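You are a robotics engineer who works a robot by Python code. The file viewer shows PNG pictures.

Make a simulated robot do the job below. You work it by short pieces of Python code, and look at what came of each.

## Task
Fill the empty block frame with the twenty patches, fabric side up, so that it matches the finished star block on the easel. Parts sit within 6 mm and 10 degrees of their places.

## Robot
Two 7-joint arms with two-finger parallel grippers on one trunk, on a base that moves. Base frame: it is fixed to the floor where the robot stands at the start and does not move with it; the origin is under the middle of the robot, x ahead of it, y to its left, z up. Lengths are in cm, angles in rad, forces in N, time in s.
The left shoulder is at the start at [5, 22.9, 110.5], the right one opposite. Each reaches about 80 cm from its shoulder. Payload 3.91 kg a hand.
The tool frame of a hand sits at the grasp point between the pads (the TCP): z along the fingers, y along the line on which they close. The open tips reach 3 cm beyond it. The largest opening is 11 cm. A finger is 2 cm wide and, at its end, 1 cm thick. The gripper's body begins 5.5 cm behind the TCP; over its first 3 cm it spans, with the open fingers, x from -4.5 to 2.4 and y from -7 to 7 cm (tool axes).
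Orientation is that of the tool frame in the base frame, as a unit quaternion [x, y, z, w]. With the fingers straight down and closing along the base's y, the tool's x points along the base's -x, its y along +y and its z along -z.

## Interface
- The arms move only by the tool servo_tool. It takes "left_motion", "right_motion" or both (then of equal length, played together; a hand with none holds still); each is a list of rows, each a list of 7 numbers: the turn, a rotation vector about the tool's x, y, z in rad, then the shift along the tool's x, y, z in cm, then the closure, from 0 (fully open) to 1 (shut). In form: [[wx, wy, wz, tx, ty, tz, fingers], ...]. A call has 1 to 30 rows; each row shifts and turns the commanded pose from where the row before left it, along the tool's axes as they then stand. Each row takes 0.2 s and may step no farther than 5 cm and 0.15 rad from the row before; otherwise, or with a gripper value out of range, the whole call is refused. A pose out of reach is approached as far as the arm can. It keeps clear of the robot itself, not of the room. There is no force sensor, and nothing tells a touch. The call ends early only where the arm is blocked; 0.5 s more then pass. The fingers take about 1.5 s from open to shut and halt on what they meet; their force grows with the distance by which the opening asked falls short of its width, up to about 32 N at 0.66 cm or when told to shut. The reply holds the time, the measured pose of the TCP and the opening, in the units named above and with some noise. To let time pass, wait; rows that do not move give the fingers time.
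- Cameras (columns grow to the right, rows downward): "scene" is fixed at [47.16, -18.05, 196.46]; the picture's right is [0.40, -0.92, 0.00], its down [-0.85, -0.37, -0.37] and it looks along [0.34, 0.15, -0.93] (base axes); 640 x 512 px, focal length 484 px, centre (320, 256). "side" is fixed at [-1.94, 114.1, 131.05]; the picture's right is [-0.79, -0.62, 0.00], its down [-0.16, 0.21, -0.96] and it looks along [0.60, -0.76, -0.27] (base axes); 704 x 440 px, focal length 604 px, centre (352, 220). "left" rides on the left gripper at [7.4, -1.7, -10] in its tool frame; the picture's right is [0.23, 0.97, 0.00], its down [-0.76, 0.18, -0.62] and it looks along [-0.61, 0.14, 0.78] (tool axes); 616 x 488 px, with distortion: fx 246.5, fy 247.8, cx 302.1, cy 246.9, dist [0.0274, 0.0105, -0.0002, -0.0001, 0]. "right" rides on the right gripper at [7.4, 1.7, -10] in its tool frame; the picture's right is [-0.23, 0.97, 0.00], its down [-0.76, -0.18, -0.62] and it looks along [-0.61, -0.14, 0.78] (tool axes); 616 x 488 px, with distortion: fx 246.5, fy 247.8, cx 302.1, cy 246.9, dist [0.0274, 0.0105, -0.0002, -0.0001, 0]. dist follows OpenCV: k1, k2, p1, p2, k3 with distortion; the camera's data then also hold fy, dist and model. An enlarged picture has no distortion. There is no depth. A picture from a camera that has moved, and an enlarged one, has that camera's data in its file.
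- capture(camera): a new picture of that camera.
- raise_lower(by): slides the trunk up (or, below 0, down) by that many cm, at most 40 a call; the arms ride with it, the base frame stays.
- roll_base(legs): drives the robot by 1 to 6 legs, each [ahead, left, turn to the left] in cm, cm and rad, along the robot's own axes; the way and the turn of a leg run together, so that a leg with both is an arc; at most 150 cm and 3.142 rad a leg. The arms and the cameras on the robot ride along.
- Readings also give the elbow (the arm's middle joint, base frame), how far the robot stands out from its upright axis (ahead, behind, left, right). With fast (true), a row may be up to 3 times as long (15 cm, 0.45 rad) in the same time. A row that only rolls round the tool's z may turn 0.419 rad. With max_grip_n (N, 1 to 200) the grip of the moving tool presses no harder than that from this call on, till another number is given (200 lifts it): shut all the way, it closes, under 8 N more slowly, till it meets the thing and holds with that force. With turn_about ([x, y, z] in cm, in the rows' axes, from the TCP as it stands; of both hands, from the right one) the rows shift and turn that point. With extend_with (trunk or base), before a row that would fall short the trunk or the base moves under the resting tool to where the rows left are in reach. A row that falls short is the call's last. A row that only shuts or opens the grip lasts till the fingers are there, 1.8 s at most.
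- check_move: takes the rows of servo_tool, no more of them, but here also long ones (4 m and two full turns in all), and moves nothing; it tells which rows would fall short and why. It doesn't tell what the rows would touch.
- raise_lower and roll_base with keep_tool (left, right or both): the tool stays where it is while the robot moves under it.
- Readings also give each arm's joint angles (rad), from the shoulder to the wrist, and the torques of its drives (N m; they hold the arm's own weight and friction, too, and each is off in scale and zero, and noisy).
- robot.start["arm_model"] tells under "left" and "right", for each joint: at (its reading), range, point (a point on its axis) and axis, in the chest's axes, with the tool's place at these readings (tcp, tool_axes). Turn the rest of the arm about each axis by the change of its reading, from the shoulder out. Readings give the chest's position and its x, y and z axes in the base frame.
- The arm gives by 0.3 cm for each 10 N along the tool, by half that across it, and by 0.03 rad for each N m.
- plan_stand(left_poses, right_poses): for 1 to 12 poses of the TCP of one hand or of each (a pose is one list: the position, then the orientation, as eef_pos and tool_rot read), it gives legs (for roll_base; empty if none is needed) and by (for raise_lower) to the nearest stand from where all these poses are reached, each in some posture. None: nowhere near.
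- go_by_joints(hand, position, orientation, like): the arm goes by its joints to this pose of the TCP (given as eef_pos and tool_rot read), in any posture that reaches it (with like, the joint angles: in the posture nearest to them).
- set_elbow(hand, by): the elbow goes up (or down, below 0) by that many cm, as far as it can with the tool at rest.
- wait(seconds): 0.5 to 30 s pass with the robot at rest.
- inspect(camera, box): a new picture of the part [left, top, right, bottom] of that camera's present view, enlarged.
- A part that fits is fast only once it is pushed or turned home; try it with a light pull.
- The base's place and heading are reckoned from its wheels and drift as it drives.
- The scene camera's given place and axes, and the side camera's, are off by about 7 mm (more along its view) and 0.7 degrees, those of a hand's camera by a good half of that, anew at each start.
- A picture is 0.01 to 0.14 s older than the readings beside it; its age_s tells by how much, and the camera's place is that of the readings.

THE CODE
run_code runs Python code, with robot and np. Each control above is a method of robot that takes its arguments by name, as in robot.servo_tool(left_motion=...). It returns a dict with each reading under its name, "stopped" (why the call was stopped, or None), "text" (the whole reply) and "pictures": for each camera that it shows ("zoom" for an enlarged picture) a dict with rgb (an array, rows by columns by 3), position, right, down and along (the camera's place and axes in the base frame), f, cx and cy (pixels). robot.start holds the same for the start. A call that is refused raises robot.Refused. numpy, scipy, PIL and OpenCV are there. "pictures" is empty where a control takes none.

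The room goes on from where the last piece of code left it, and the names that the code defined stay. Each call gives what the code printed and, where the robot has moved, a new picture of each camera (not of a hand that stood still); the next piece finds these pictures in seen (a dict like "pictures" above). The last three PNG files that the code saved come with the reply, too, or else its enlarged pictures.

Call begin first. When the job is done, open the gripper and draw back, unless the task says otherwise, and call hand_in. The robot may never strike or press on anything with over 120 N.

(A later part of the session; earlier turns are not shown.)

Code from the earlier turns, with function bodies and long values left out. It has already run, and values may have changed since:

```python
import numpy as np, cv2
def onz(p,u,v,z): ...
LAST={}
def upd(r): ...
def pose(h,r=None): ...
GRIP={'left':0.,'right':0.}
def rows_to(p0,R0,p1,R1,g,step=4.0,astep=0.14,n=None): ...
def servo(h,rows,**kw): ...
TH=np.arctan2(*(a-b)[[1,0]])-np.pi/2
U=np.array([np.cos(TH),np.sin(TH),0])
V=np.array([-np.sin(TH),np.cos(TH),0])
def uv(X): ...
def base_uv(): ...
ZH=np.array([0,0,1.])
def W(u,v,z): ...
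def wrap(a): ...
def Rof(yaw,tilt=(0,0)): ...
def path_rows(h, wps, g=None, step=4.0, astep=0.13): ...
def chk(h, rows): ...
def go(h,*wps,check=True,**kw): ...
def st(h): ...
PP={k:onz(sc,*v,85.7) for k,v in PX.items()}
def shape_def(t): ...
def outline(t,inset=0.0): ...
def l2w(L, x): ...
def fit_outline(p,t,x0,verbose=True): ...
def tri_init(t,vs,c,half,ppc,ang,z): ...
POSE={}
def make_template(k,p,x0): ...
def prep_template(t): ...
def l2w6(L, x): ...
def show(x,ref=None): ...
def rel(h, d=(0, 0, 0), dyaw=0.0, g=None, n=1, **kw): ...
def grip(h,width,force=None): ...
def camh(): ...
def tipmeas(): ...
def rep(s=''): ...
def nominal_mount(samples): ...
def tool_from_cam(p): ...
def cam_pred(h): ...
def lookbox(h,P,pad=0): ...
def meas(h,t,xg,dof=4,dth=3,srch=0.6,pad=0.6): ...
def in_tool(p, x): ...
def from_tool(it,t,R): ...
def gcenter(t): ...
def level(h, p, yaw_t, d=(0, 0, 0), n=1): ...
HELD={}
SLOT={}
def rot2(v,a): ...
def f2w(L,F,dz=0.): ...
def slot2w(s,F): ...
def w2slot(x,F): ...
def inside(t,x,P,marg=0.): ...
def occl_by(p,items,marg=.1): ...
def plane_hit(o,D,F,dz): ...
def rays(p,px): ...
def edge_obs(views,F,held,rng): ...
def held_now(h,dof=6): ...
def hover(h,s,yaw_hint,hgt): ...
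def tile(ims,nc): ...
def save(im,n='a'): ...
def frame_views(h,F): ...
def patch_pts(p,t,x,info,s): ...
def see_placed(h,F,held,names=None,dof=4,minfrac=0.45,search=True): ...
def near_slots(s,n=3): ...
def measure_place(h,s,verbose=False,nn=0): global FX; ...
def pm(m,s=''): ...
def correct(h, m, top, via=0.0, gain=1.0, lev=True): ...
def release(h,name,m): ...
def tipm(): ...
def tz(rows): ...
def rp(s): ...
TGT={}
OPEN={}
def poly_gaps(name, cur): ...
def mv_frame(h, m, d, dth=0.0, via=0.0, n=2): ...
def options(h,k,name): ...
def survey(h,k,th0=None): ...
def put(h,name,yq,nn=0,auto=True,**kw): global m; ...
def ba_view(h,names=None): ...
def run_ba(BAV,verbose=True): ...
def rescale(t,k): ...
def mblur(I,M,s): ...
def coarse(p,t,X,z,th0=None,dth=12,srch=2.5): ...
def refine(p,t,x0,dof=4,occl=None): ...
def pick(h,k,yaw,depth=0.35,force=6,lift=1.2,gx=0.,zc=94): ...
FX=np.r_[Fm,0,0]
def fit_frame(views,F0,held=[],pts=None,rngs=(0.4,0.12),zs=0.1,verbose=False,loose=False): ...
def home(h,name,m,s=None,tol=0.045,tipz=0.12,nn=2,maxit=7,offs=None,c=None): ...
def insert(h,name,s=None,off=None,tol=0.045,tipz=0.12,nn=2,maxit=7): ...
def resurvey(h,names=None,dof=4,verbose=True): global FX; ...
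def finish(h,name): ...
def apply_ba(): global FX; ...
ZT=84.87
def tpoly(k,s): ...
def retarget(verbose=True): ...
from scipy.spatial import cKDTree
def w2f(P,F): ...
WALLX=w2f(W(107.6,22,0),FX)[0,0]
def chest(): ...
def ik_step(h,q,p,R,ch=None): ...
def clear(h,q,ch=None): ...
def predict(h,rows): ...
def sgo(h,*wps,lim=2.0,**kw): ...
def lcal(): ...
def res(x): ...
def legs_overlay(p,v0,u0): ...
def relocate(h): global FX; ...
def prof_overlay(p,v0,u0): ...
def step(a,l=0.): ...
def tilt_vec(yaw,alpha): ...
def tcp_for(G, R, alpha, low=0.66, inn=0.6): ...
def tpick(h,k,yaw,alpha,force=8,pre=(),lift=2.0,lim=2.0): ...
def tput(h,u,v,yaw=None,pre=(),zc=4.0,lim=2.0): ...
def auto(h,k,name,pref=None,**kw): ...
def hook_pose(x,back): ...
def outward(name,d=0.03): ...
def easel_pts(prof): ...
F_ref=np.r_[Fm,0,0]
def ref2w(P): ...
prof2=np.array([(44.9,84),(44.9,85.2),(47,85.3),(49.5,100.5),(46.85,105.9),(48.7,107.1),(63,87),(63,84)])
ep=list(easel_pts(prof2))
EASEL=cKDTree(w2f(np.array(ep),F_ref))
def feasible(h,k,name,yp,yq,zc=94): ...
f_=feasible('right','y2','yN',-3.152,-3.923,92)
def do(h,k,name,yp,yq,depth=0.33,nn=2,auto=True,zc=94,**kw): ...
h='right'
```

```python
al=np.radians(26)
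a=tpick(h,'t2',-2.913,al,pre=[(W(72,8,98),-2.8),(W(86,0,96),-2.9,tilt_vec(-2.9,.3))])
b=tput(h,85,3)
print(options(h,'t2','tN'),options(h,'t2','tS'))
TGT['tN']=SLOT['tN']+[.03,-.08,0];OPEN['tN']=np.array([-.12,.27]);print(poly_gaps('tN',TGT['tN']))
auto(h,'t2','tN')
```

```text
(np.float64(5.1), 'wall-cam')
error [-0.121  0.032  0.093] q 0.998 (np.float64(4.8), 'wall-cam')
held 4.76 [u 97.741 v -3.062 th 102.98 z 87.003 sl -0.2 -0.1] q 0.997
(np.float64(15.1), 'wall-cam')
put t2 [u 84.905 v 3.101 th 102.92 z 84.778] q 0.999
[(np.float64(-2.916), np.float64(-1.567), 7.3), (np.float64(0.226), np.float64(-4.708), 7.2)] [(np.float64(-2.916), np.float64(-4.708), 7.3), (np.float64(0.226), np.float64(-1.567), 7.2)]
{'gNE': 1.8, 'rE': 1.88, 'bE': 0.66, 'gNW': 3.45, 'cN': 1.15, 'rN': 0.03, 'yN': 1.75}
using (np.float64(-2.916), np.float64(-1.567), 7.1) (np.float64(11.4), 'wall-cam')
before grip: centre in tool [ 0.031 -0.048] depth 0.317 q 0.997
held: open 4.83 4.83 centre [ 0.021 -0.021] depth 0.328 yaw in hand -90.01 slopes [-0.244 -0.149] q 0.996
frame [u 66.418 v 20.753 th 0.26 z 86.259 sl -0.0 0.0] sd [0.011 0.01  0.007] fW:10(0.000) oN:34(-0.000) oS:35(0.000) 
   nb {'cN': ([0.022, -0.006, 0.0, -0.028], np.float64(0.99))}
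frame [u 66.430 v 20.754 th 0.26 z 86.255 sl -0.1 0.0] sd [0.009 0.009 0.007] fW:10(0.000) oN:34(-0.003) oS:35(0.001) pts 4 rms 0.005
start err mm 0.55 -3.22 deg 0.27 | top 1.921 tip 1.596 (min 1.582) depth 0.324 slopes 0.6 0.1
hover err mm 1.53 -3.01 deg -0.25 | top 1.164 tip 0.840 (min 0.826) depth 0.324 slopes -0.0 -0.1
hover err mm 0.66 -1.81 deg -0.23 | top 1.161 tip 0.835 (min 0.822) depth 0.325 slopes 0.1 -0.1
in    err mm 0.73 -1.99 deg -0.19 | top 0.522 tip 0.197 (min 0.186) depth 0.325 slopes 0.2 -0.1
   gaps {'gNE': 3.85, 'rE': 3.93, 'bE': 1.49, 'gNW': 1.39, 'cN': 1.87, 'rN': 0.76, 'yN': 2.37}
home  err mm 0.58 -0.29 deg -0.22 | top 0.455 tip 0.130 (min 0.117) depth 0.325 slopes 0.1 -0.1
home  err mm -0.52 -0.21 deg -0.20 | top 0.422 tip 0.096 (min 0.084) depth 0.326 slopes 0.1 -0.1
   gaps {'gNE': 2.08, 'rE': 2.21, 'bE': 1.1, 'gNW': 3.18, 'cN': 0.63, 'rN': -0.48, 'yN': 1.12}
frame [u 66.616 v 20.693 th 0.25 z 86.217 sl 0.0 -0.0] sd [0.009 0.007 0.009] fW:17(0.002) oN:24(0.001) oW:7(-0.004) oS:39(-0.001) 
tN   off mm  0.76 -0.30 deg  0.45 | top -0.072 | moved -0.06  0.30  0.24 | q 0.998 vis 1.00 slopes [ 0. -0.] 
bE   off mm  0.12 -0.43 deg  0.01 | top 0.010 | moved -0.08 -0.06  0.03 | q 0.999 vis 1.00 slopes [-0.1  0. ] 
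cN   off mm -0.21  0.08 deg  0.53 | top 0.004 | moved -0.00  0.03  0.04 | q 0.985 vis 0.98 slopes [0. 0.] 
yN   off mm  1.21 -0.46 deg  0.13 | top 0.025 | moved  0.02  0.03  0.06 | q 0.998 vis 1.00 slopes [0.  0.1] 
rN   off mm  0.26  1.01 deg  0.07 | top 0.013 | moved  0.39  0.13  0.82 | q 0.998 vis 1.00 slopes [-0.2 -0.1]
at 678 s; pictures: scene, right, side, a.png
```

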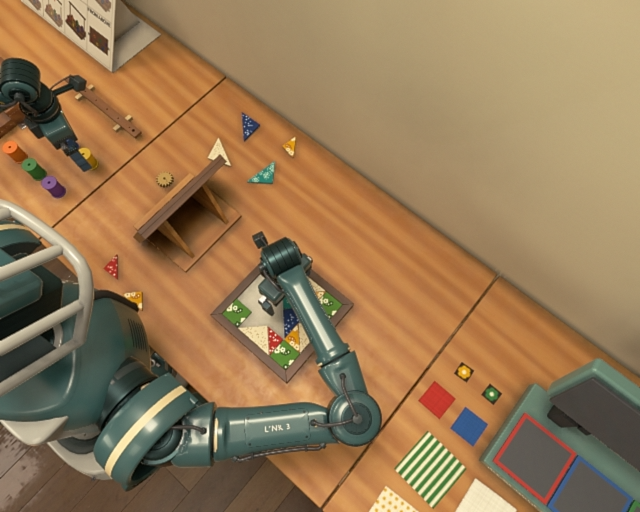

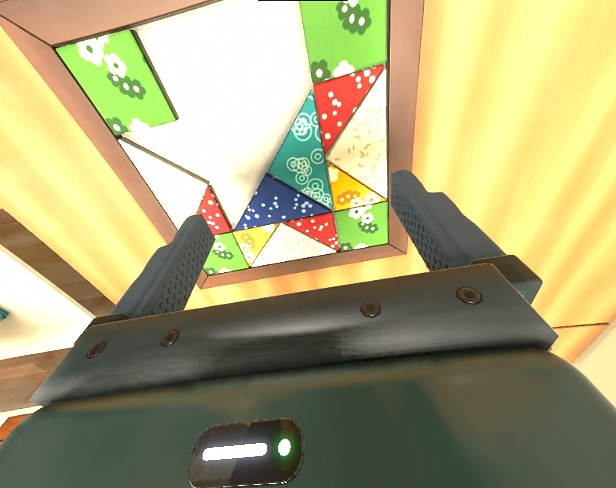

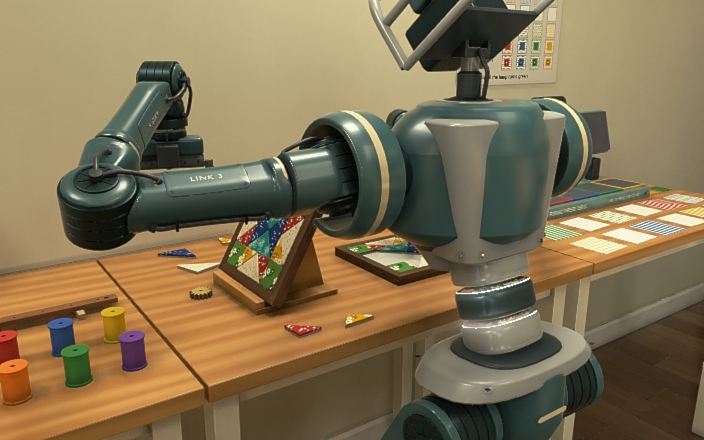

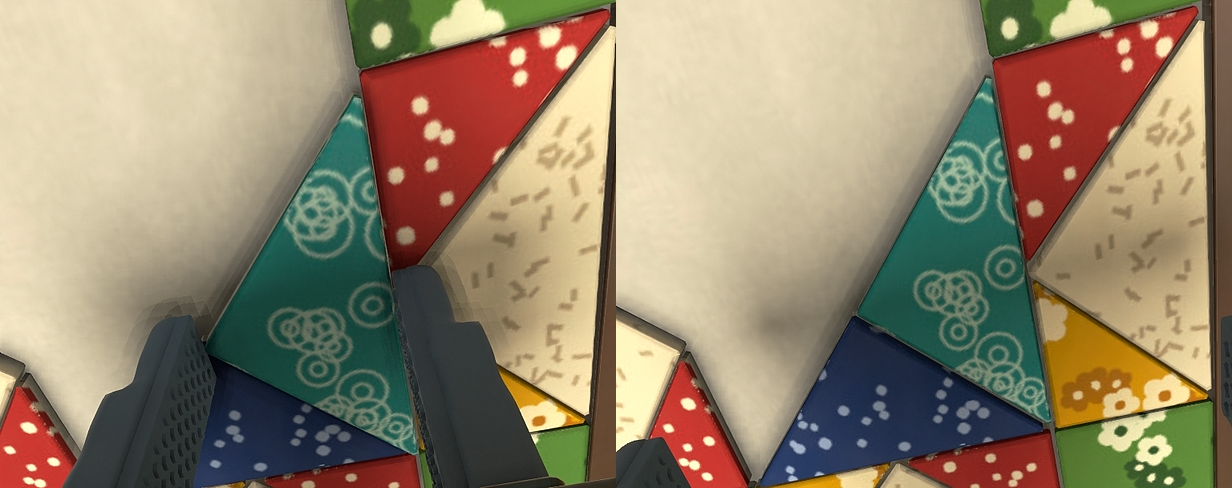

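```python
rescale('t',0.996)
go('right',(W(70,12,101),-2.4));st('left')
print(sgo('left',(W(72,74,103),2.85),(W(90,66,99),2.85,tilt_vec(2.85,.45))));st('left')
a=survey('left','b1');b=survey('left','y1');survey('left','c1',POSE['c1'][2]);survey('left','t1',POSE['t1'][2])
save(np.hstack([a['rgb'],b['rgb']]))
```

```text
left uvz [ 60.998  76.193 107.01 ] yaw 2.8526 tilt mrad [5.998 0.018] open 10.99 q [ 1.089  1.435 -0.604  2.117 -1.361  2.023  0.401] elb [ 39.237  91.496 112.51 ] chest z 113.57
(np.float64(6.9), 'easel-finger')
left uvz [90.15  66.042 99.05 ] yaw 2.8522 tilt mrad [-129.864 -425.864] open 10.99 q [ 1.279  0.77  -1.042  1.417 -1.943  1.419  0.248] elb [ 56.418  81.668 108.38 ] chest z 114.32
b1 [u 99.403 v 62.956 th -42.57 z 84.822] q 0.995
y1 [u 101.538 v 50.215 th 125.30 z 84.854] q 0.996
c1 [u 87.049 v 63.113 th 154.74 z 84.730] q 0.993
t1 [u 90.634 v 48.802 th -97.93 z 84.784] q 0.994
at 683 s; pictures: scene, right, left, side, a.png
```

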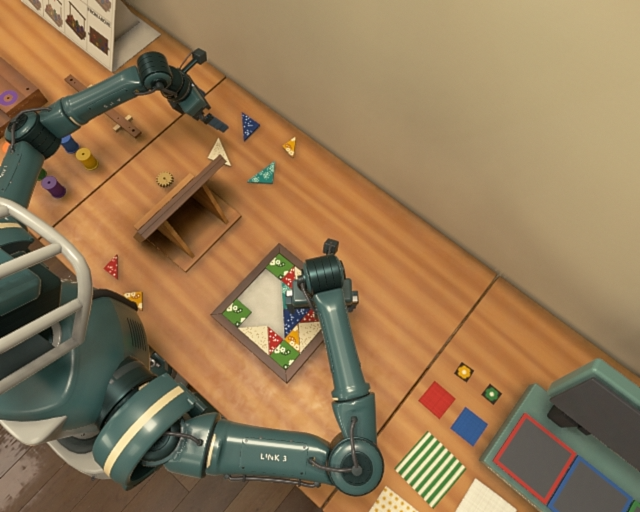

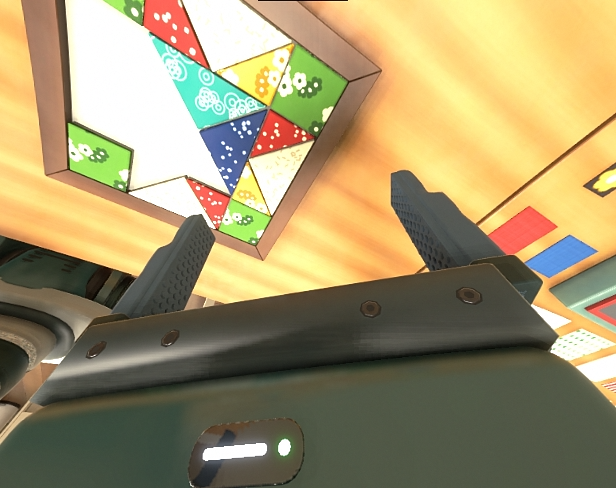

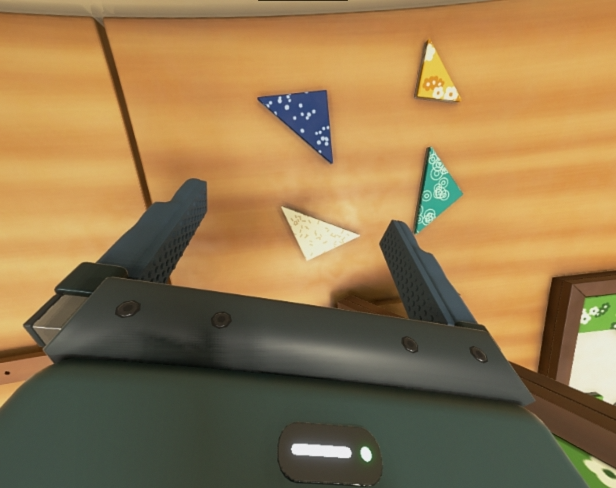

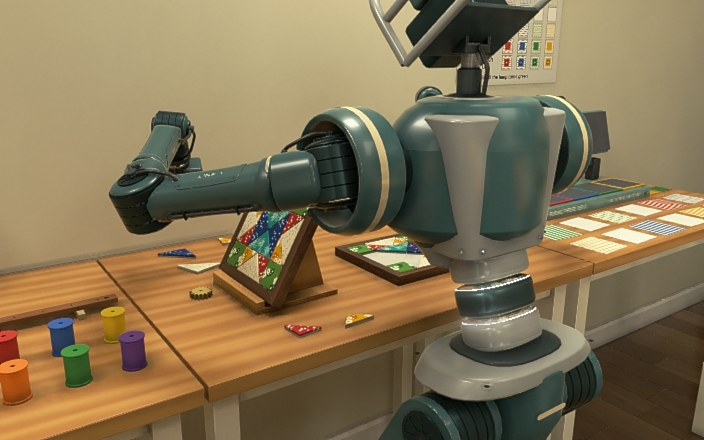

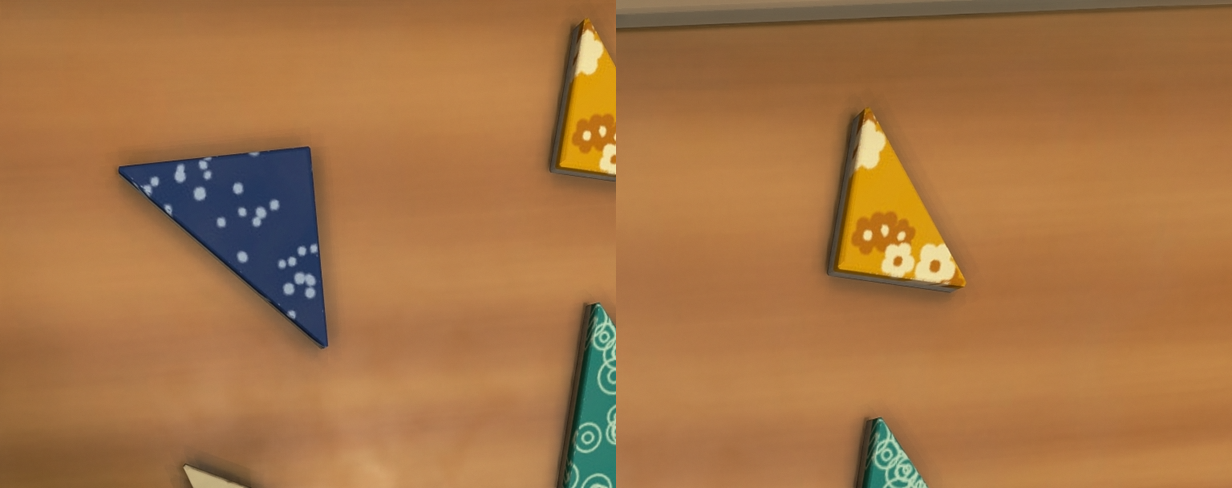

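```python
for k in POSE: POSE[k][3]=ZT
def clear_geo(h,S,E,t,R,w):
    Wp=t-19*R[:,2];L=[]
    seg=lambda a,b,r,n:[(a+(b-a)*s,r,n) for s in np.linspace(0,1,12)]
    L+=seg(S,E,5.5,'upper')+[(E,8.,'elbow')]+seg(E,Wp,4.8,'fore')+[(Wp,5.8,'wrist')]+seg(Wp,t-R[:,2]*10,4.5,'hand');sg=1 if h=='right' else -1
    L+=seg(t+R@[-1,-5,-7.5],t+R@[-1,5,-7.5],3.3,'body')+[(t+R@[8.3,1.7*sg,-11],2.8,'cam')]+seg(t+R@[0,w+.7,-5],t+R@[0,w+.3,2],1.3,'finger')+seg(t+R@[0,-w-.7,-5],t+R@[0,-w-.3,2],1.3,'finger')
    P=w2f(np.array([s[0] for s in L]),FX);r=np.array([s[1] for s in L]);d=EASEL.query(P)[0]-r;i=d.argmin();dw=WALLX-P[:,0]-r;j=dw.argmin()
    return (round(float(d[i]),1),L[i][2]) if d[i]<dw[j] else (round(float(dw[j]),1),'wall-'+L[j][2])
def study(k,h,v0,zs,al,flip=0):
    x=POSE[k];gc,wd=gcenter(k[0]);d=wrap(x[2]-TH+np.pi/2);d=d if abs(d)<np.pi/2 else wrap(d+np.pi);yaw=d+np.pi*(1+flip)
    R=Rof(yaw,tilt_vec(yaw,al));G=l2w(gc,x)[0];t=tcp_for(G,R,al) if al else G+2.65*ZH
    S=W(34.2,v0+(22.9 if h=='left' else -22.9),zs);Wp=t-19*R[:,2];D=np.linalg.norm(Wp-S)
    if D>60.5: return None
    n=(Wp-S)/D;a=(31.06**2-30.07**2+D*D)/(2*D);r=np.sqrt(31.06**2-a*a);up=ZH-n*n[2];up/=np.linalg.norm(up);out=np.cross(up,n)*(1 if h=='left' else -1)
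    return round(D,1),round(float(yaw),2),[clear_geo(h,S,S+n*a+r*(np.cos(f)*up+np.sin(f)*out),t,R,wd/2+.9) for f in np.radians([30,60,90,110])]
for k,h,als in(('c1','left',(0,)),('t1','left',(0,10)),('t1','right',(0,)),('b1','left',(25,30,35)),('y1','right',(35,40,45,50))):
    for v0 in(38.4,47):
        for zs in(110,118):
            for al in als:
                r=study(k,h,v0,zs,np.radians(al))
                if r: print(k,h,v0,zs,al,r)
```

```text
c1 left 38.4 110 0 (np.float64(52.6), 4.27, [(3.0, 'finger'), (3.0, 'finger'), (3.0, 'finger'), (3.0, 'finger')])
c1 left 38.4 118 0 (np.float64(53.8), 4.27, [(3.0, 'finger'), (3.0, 'finger'), (3.0, 'finger'), (3.0, 'finger')])
c1 left 47 110 0 (np.float64(53.0), 4.27, [(3.0, 'finger'), (3.0, 'finger'), (3.0, 'finger'), (3.0, 'finger')])
c1 left 47 118 0 (np.float64(54.1), 4.27, [(3.0, 'finger'), (3.0, 'finger'), (3.0, 'finger'), (3.0, 'finger')])
t1 left 38.4 110 0 (np.float64(57.9), 3.0, [(0.5, 'fore'), (0.8, 'fore'), (0.3, 'fore'), (-0.6, 'fore')])
t1 left 38.4 110 10 (np.float64(54.6), 3.0, [(-0.3, 'fore'), (-0.0, 'fore'), (-0.3, 'fore'), (-1.1, 'fore')])
t1 left 38.4 118 0 (np.float64(59.0), 3.0, [(0.8, 'fore'), (0.9, 'fore'), (0.5, 'fore'), (-0.2, 'fore')])
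t1 left 38.4 118 10 (np.float64(55.7), 3.0, [(-0.0, 'fore'), (0.2, 'fore'), (-0.2, 'fore'), (-0.7, 'fore')])
t1 left 47 110 0 (np.float64(60.4), 3.0, [(0.0, 'fore'), (0.2, 'fore'), (-0.1, 'fore'), (-0.5, 'fore')])
t1 left 47 110 10 (np.float64(57.1), 3.0, [(-0.2, 'fore'), (0.1, 'fore'), (-0.1, 'fore'), (-0.6, 'fore')])
t1 left 47 118 10 (np.float64(58.2), 3.0, [(-0.0, 'fore'), (0.2, 'fore'), (-0.1, 'fore'), (-0.4, 'fore')])
b1 left 38.4 110 25 (np.float64(59.9), 3.97, [(3.7, 'wall-finger'), (3.7, 'wall-finger'), (3.7, 'wall-finger'), (3.3, 'fore')])
b1 left 38.4 110 30 (np.float64(58.9), 3.97, [(3.3, 'fore'), (3.5, 'fore'), (3.0, 'fore'), (2.3, 'fore')])
b1 left 38.4 110 35 (np.float64(58.1), 3.97, [(2.2, 'fore'), (2.5, 'fore'), (1.9, 'fore'), (1.1, 'fore')])
b1 left 38.4 118 30 (np.float64(60.3), 3.97, [(3.1, 'fore'), (3.2, 'fore'), (2.9, 'fore'), (2.4, 'fore')])
b1 left 38.4 118 35 (np.float64(59.6), 3.97, [(2.1, 'fore'), (2.3, 'fore'), (1.9, 'fore'), (1.3, 'fore')])
b1 left 47 110 30 (np.float64(60.5), 3.97, [(3.2, 'fore'), (3.4, 'fore'), (3.1, 'fore'), (2.8, 'fore')])
b1 left 47 110 35 (np.float64(59.8), 3.97, [(2.3, 'fore'), (2.5, 'fore'), (2.2, 'fore'), (1.6, 'fore')])
y1 right 38.4 110 50 (np.float64(60.1), 3.76, [(3.6, 'wall-finger'), (3.6, 'wall-finger'), (3.6, 'wall-finger'), (3.6, 'wall-finger')])
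y1 right 47 110 40 (np.float64(59.3), 3.76, [(3.4, 'wall-finger'), (3.4, 'wall-finger'), (3.4, 'wall-finger'), (3.4, 'wall-finger')])
y1 right 47 110 45 (np.float64(58.1), 3.76, [(3.5, 'wall-finger'), (3.5, 'wall-finger'), (3.5, 'wall-finger'), (3.5, 'wall-finger')])
y1 right 47 110 50 (np.float64(57.0), 3.76, [(3.6, 'wall-finger'), (3.6, 'wall-finger'), (3.6, 'wall-finger'), (3.6, 'wall-finger')])
y1 right 47 118 45 (np.float64(59.9), 3.76, [(3.5, 'wall-finger'), (3.5, 'wall-finger'), (3.5, 'wall-finger'), (3.5, 'wall-finger')])
y1 right 47 118 50 (np.float64(59.1), 3.76, [(3.6, 'wall-finger'), (3.6, 'wall-finger'), (3.6, 'wall-finger'), (3.6, 'wall-finger')])
at 683 s; pictures: none, as the robot has not moved
```

```python
h='left'
print(sgo(h,(W(86,68,101),3.6,tilt_vec(3.6,.1))))
rel('right',(0,0,3),n=2)
upd(robot.raise_lower(by=110.5-LAST['chest position'][2]))
upd(robot.set_elbow(hand='left',by=8));st(h);st('right')
grip(h,6.6)
G=l2w(gcenter('c')[0],POSE['c1'])[0]
print(sgo(h,(np.r_[G[:2],94],4.27)))
print(min(predict(h,path_rows(h,[(np.r_[G[:2],87.3],4.27)],step=1))))
p=pick(h,'c1',4.27,depth=0.45);save(p['rgb']);st(h)
```

```text
(np.float64(9.4), 'easel-finger')
left uvz [85.862 67.906 97.31 ] yaw 3.6011 tilt mrad [ 45.398 -98.256] open 10.99 q [ 1.765  0.747 -1.705  1.309 -1.52   1.546  1.004] elb [ 57.326  81.087 115.05 ] chest z 110.52
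right uvz [ 70.128  11.941 100.1  ] yaw -2.3988 tilt mrad [2.481 3.721] open 10.99 q [ 1.55   1.042 -1.255  1.974 -1.457  1.85   0.215] elb [ 51.79  -10.356 110.83 ] chest z 110.52
(np.float64(4.6), 'easel-finger')
(np.float64(3.0), 'easel-finger')
before grip: centre in tool [ 0.037 -0.002] depth 0.381 q 0.988
held: open 4.78 4.78 centre [0.039 0.031] depth 0.398 yaw in hand -90.19 slopes [0.034 0.48 ] q 0.985
left uvz [86.8   63.206 88.7  ] yaw 4.2746 tilt mrad [-6.949  1.914] open 4.78 q [ 1.593  0.602 -1.712  1.171 -1.496  1.459  1.682] elb [ 60.26   77.348 110.71 ] chest z 110.54
at 699 s; pictures: scene, right, left, side, a.png
```

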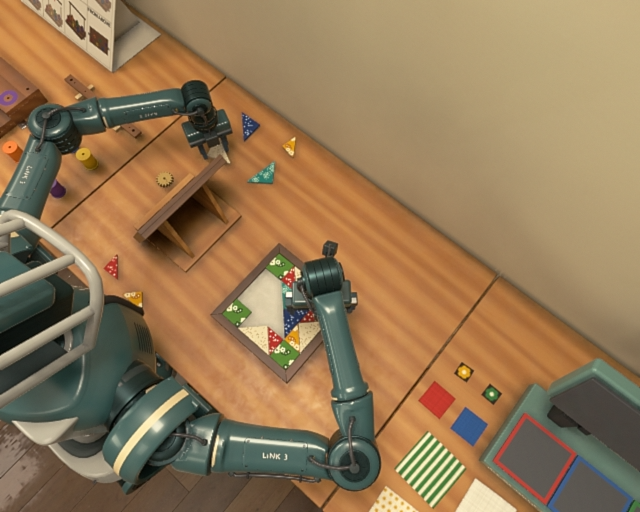

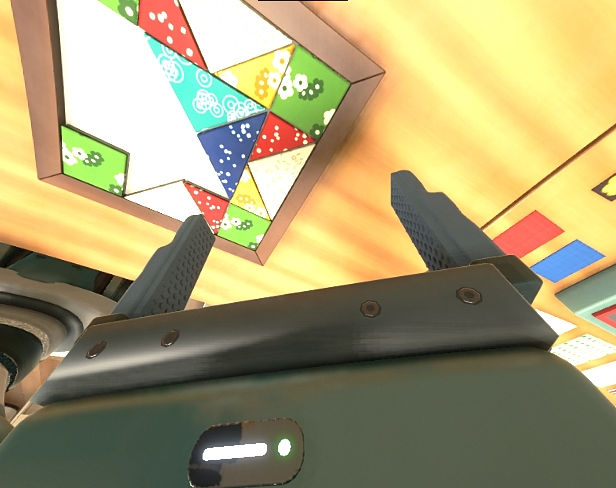

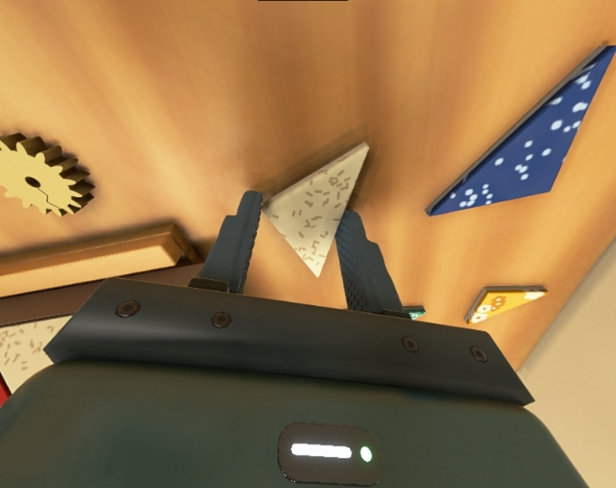

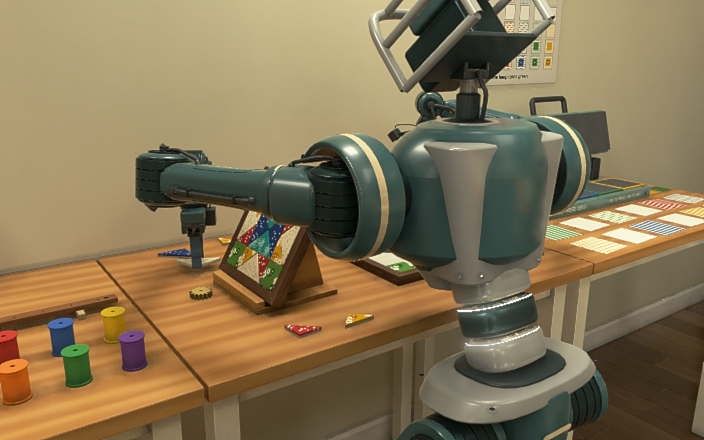

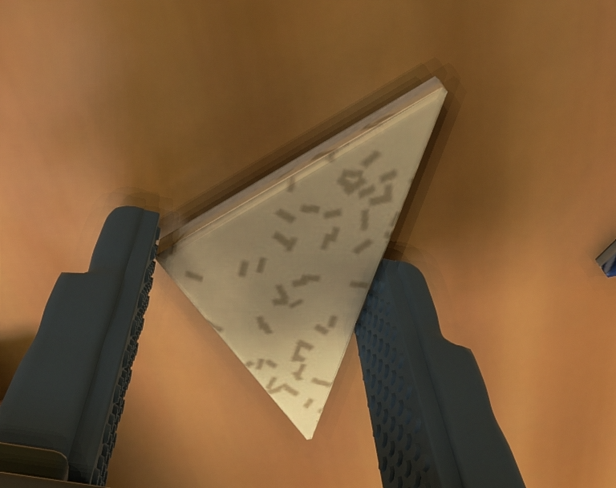

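```python
a=tput(h,55,70.5,pre=[(W(87.5,64.5,94),None),(W(85,73,95),None),(W(62,74,94),None)])
al=np.radians(27)
b=tpick(h,'b1',3.97,al,pre=[(W(60,75,95),4.1),(W(84,74,95),3.97,tilt_vec(3.97,.2)),(W(94,67,92),3.97,tilt_vec(3.97,al))],lim=1.8)
st(h);save(np.hstack([a['rgb'],b['rgb']]))
```

```text
(np.float64(5.9), 'easel-finger')
put c1 [u 55.023 v 70.596 th 154.92 z 84.768] q 0.990
(np.float64(3.9), 'wall-finger')
error [ 0.13   0.157 -0.058] q 0.993 (np.float64(3.3), 'easel-fore')
held 4.76 [u 99.556 v 62.983 th -41.40 z 86.948 sl 0.4 0.1] q 0.991
left uvz [98.996 61.593 89.4  ] yaw 3.9611 tilt mrad [ 344.101 -323.153] open 4.76 q [ 1.517  0.178 -1.625  0.578 -1.998  1.337  1.281] elb [ 64.707  64.987 108.5  ] chest z 110.3
at 719 s; pictures: scene, left, side, a.png
```

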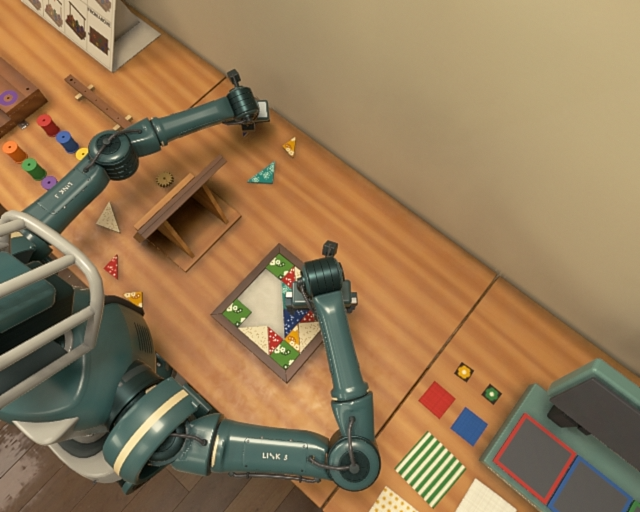

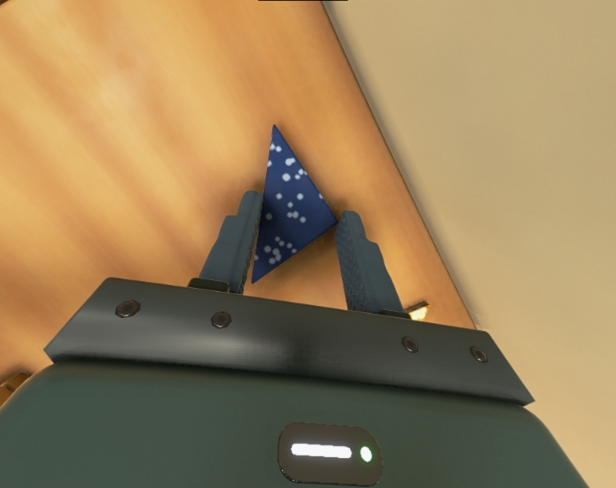

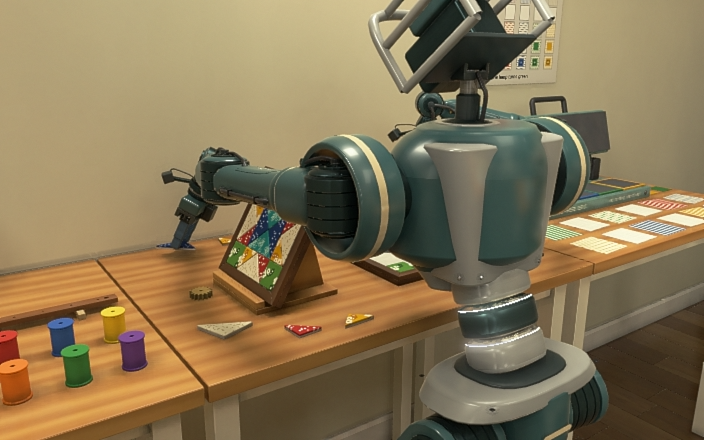

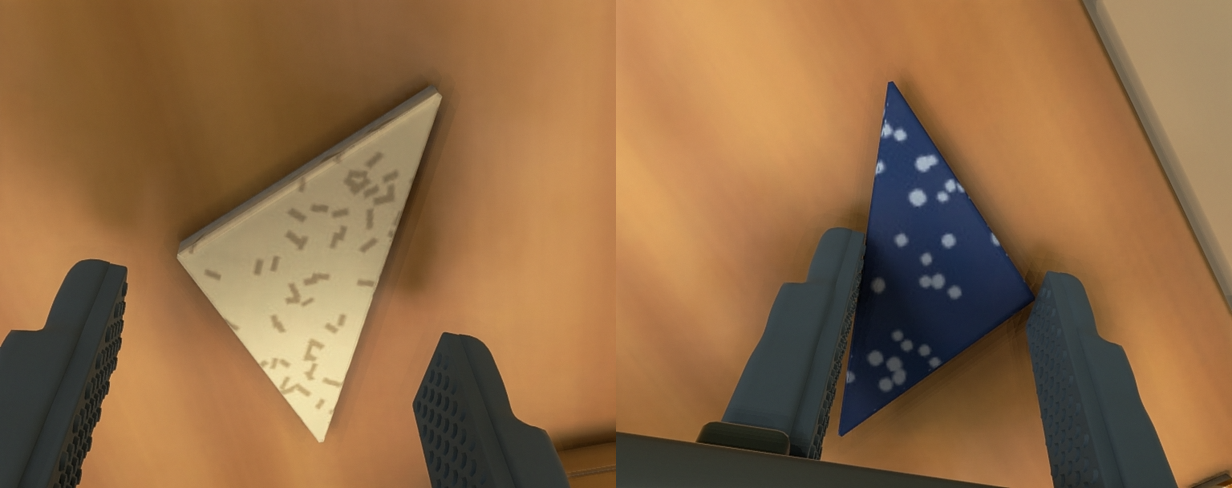

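```python
sc2=seen['scene'];off_=uv(np.r_[FX[:2],0])-np.array([67.9,22.9,0]);print(off_)
print('gear',uv(onz(sc2,164,180,86.2))+off_,'spools',[uv(onz(robot.start['pictures']['scene'],*q,90.6))+off_ for q in((84,155),(50,183))])
tv=tilt_vec(3.97,al)
a=tput(h,67,74.5,yaw=3.25,pre=[(W(95,68,94),3.9,tilt_vec(3.9,al)),(W(88,75,95),3.4,tilt_vec(3.4,al))],zc=5)
print(sgo(h,(W(66,75,101),2.85)));st(h);save(a['rgb'])
```

```text
[-1.374 -2.138  0.   ]
gear [72.233 67.748 86.2  ] spools [array([63.018, 85.913, 90.6  ]), array([52.186, 85.924, 90.6  ])]
(np.float64(7.4), 'wall-finger')
put b1 [u 66.718 v 74.626 th -82.02 z 84.806] q 0.994
(np.float64(9.9), 'easel-finger')
left uvz [ 65.896  75.069 101.16 ] yaw 2.8463 tilt mrad [-1.999  2.   ] open 6.36 q [ 1.695  1.361 -1.389  2.    -1.415  1.833  0.358] elb [ 41.943  91.085 112.03 ] chest z 110.52
at 730 s; pictures: scene, left, side, a.png
```

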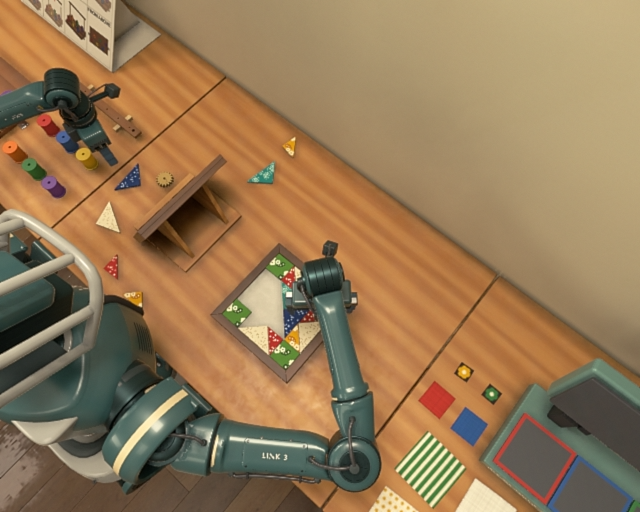

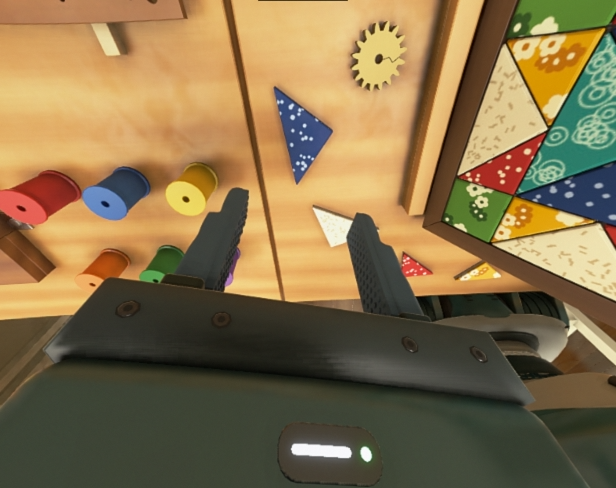

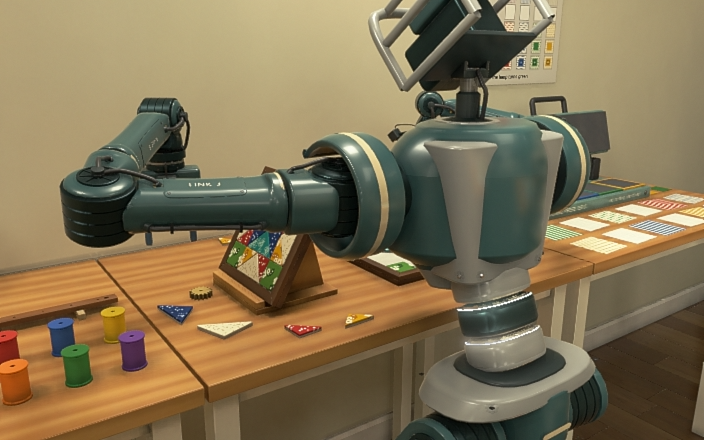

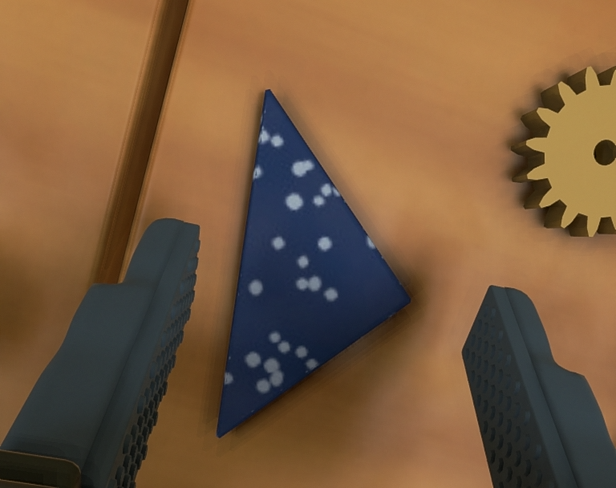

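```python
if not step(-1.0): step(0,7)
u0,v0,_=base_uv()
h='right';go(h,(W(69,17,101),-2.2));relocate(h);st(h);st('left');print(uv(chest()[0]))
```

```text
step -1.0 0.0 dt 0.9 [27.92 38.2   0.01] None []
step 0 7 dt 1.1 [28.11 45.1   0.01] None []
frame [u 66.565 v 20.656 th 0.21 z 86.228 sl -0.0 -0.1] sd [0.006 0.007 0.006] fW:23(0.000) oN:29(0.002) oW:33(-0.002) oS:62(-0.000) oE:90(-0.001) 
from patch [u 66.554 v 20.660 th 0.21 z 86.246] was [u 66.526 v 20.762 th 0.24 z 86.251]
right uvz [ 68.76   16.856 101.2  ] yaw -2.1948 tilt mrad [0.463 2.791] open 10.99 q [ 1.576  1.093 -1.258  1.963 -1.442  1.864 -0.045] elb [ 49.56   -4.428 111.35 ] chest z 110.69
left uvz [ 64.955  81.775 101.1  ] yaw 2.8482 tilt mrad [ 0.002 -2.   ] open 6.36 q [ 1.695  1.361 -1.391  2.002 -1.417  1.831  0.36 ] elb [ 40.583  97.622 112.09 ] chest z 110.69
[ 28.085  44.867 110.69 ]
at 733 s; pictures: scene, right, left, side, 1717_zoom.png, 1718_zoom.png, 1719_zoom.png
```

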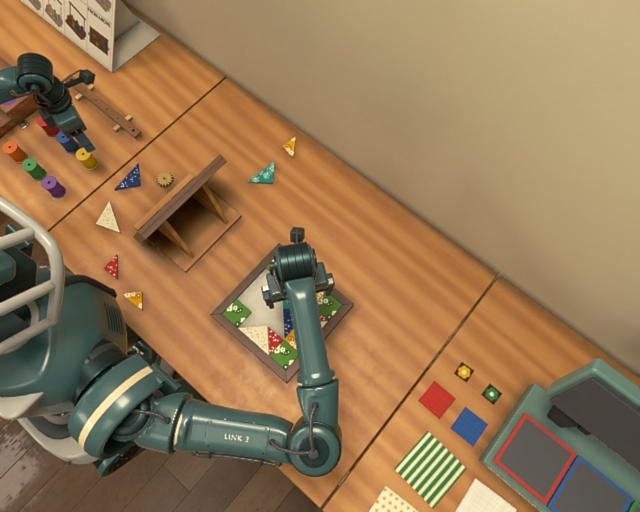

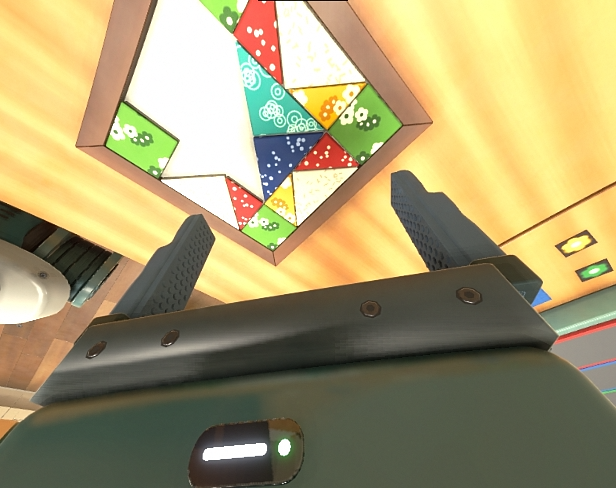

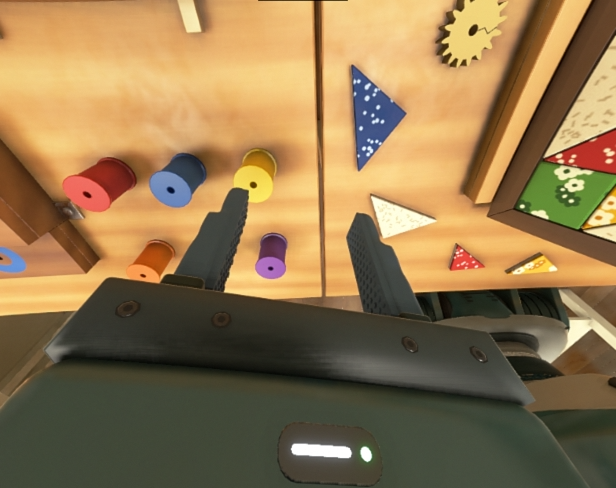

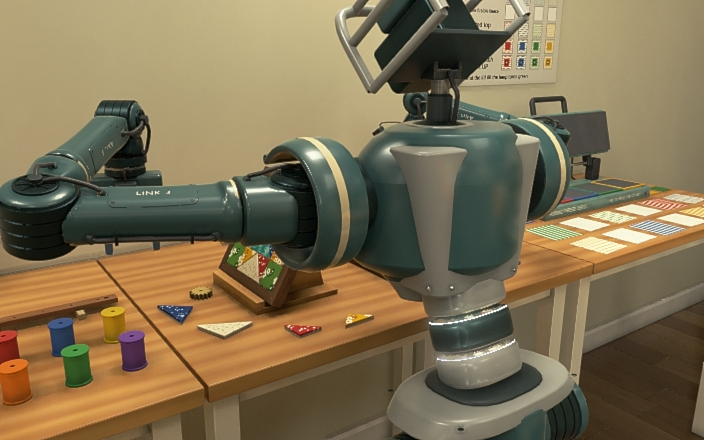

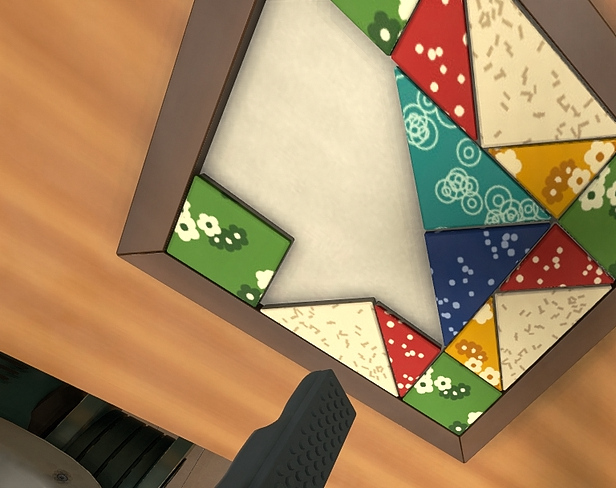

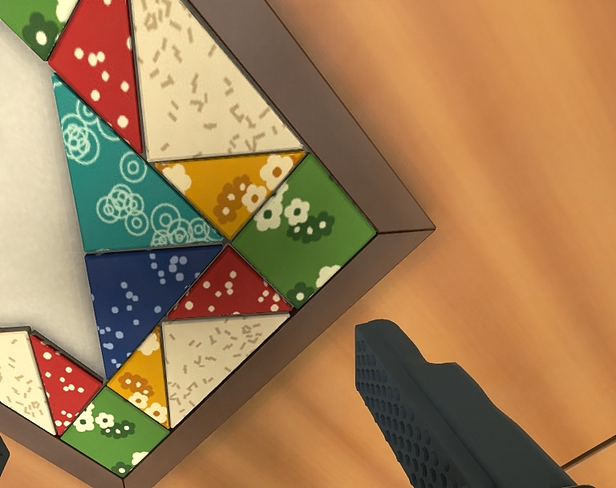

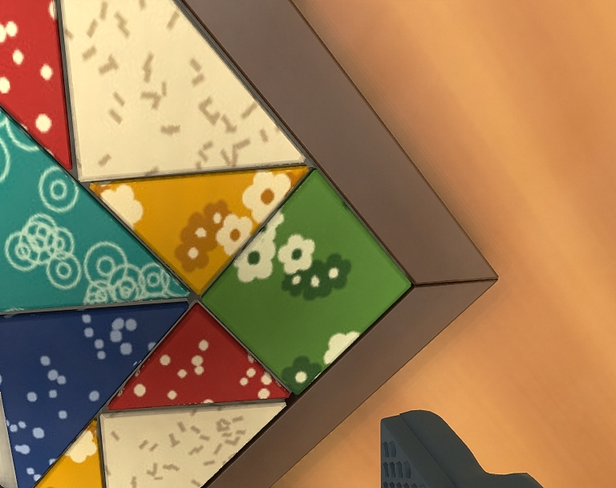

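```python
k='t1';al=np.radians(35);x=POSE[k].copy()
def hook2(x,back):
    yaw=wrap(x[2]-TH);tv=tilt_vec(yaw,al);R=Rof(yaw,tv)
    C=l2w(np.array([-(2.02+0.45+0.7-back),0]),x)[0]-0.58*ZH
    return C-R@np.array([-1,0,3.]),yaw,tv,R
GRIP[h]=1-4.5/11
T,yaw,tv,R=hook2(x,0)
wps=[(W(84,30,95),yaw,tilt_vec(yaw,.4)),(W(89,40,92),yaw,tv),(T+3*ZH,yaw,tv)]
rows=path_rows(h,wps+[(T,yaw,tv)]);print(chk(h,rows),min(predict(h,rows)))
print(sgo(h,*wps));st(h)
p,x,q=meas(h,'t',x,4,8,1.5,1.5);print(show(x),q);save(p['rgb'])
```

```text
every row is in reach (np.float64(2.5), 'easel-body')
(np.float64(2.9), 'easel-body')
right uvz [91.558 51.127 90.31 ] yaw -1.7106 tilt mrad [603.243 -85.652] open 4.56 q [ 1.382 -0.035 -1.215  0.579 -1.501  1.211 -0.927] elb [ 63.915  25.333 105.61 ] chest z 110.69
[u 90.676 v 48.630 th -97.99 z 84.952] 0.9928504128477136
at 738 s; pictures: scene, right, side, a.png
```

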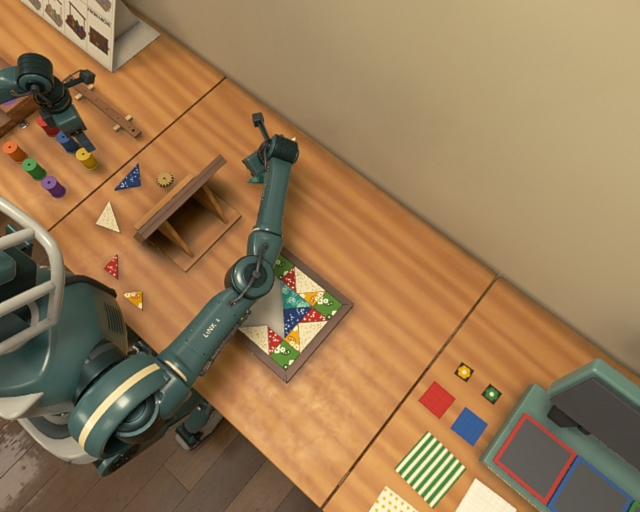

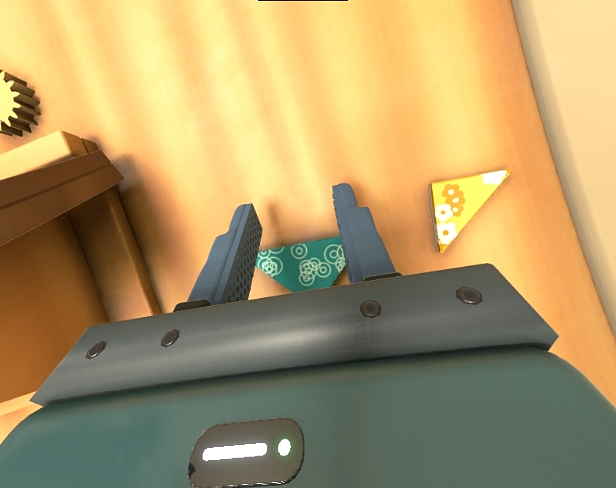

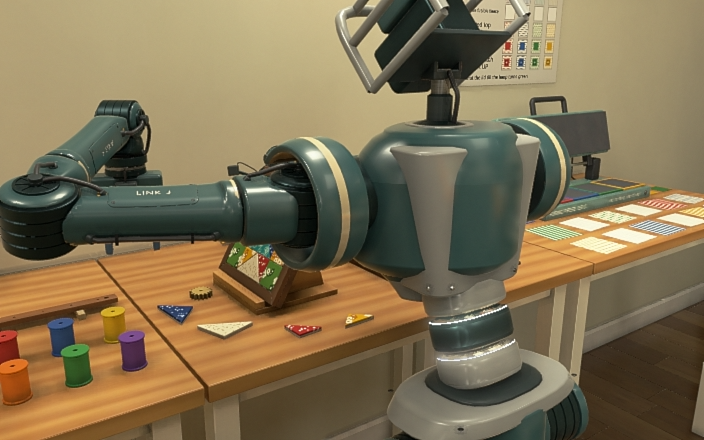

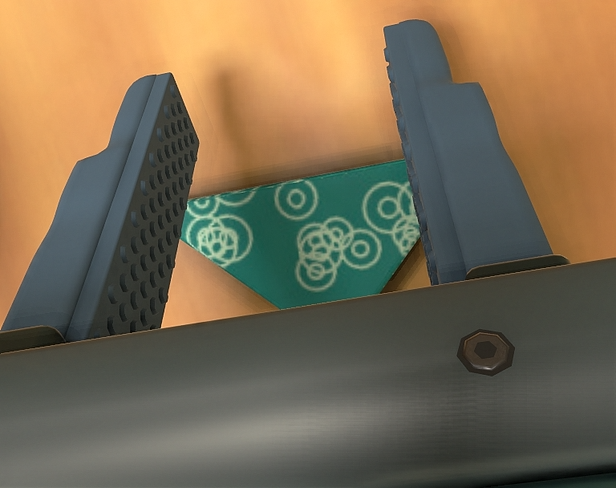

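```python
T,yaw,tv,R=hook2(x,0);servo(h,rows_to(*p['tool'],T+1.2*ZH,R,GRIP[h],n=3))
p,x,q=meas(h,'t',x);print(show(x),q);assert q>0.9
T,yaw,tv,R=hook2(x,0);servo(h,rows_to(*p['tool'],T,R,GRIP[h],n=3))
p,x,q=meas(h,'t',x);e=hook2(x,0)[0]-p['tool'][0];print(show(x),q,uv(e),clear(h,LAST[h+'_joint angles']));assert abs(e[2])<.15
d=-V*0.998-U*0.06
pp_,RR=pose(h);rows=rows_to(pp_,RR,pp_+d*9,RR,GRIP[h],n=18);print(min(predict(h,rows)));assert min(predict(h,rows))[0]>2
servo(h,rows);x[:2]+=d[:2]*8.2
p,x,q=meas(h,'t',x,4,5,1.2);e=hook2(x,0.8)[0]-p['tool'][0];print(show(x),q,uv(e));assert q>.9
d=np.r_[rot2([1,0],x[2]),0];d=d-U*0.05
rel(h,d*10+[0,0,e[2]*.7],n=20);x[:2]+=d[:2]*10
rel(h,-d*.6+[0,0,1.5],n=2);GRIP[h]=1-7/11;rel(h,(0,0,4),n=3)
p,x,q=meas(h,'t',np.r_[x[:3],ZT],4,10,1.5,1.5);print(show(x),q);assert q>.9
POSE['t1']=np.r_[x[:3],ZT];PP['t1']=np.r_[x[:2],ZT];save(p['rgb']);print(options(h,'t1','tS'))
```

```text
[u 90.703 v 48.587 th -97.94 z 84.783] 0.9930813710289074
[u 90.671 v 48.534 th -97.89 z 84.746] 0.9930722246015496 [-0.065  0.079  0.024] (np.float64(2.6), 'easel-body')
(np.float64(2.6), 'easel-body')
[u 89.932 v 40.493 th -98.50 z 84.777] 0.9932095958568229 [-0.488  0.199 -0.154]
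[u 88.095 v 30.562 th -97.65 z 84.726] 0.9937762595946926
[(np.float64(-0.134), np.float64(-4.709), 7.3), (np.float64(-3.275), np.float64(-1.567), 7.2)]
at 750 s; pictures: scene, right, side, a.png
```

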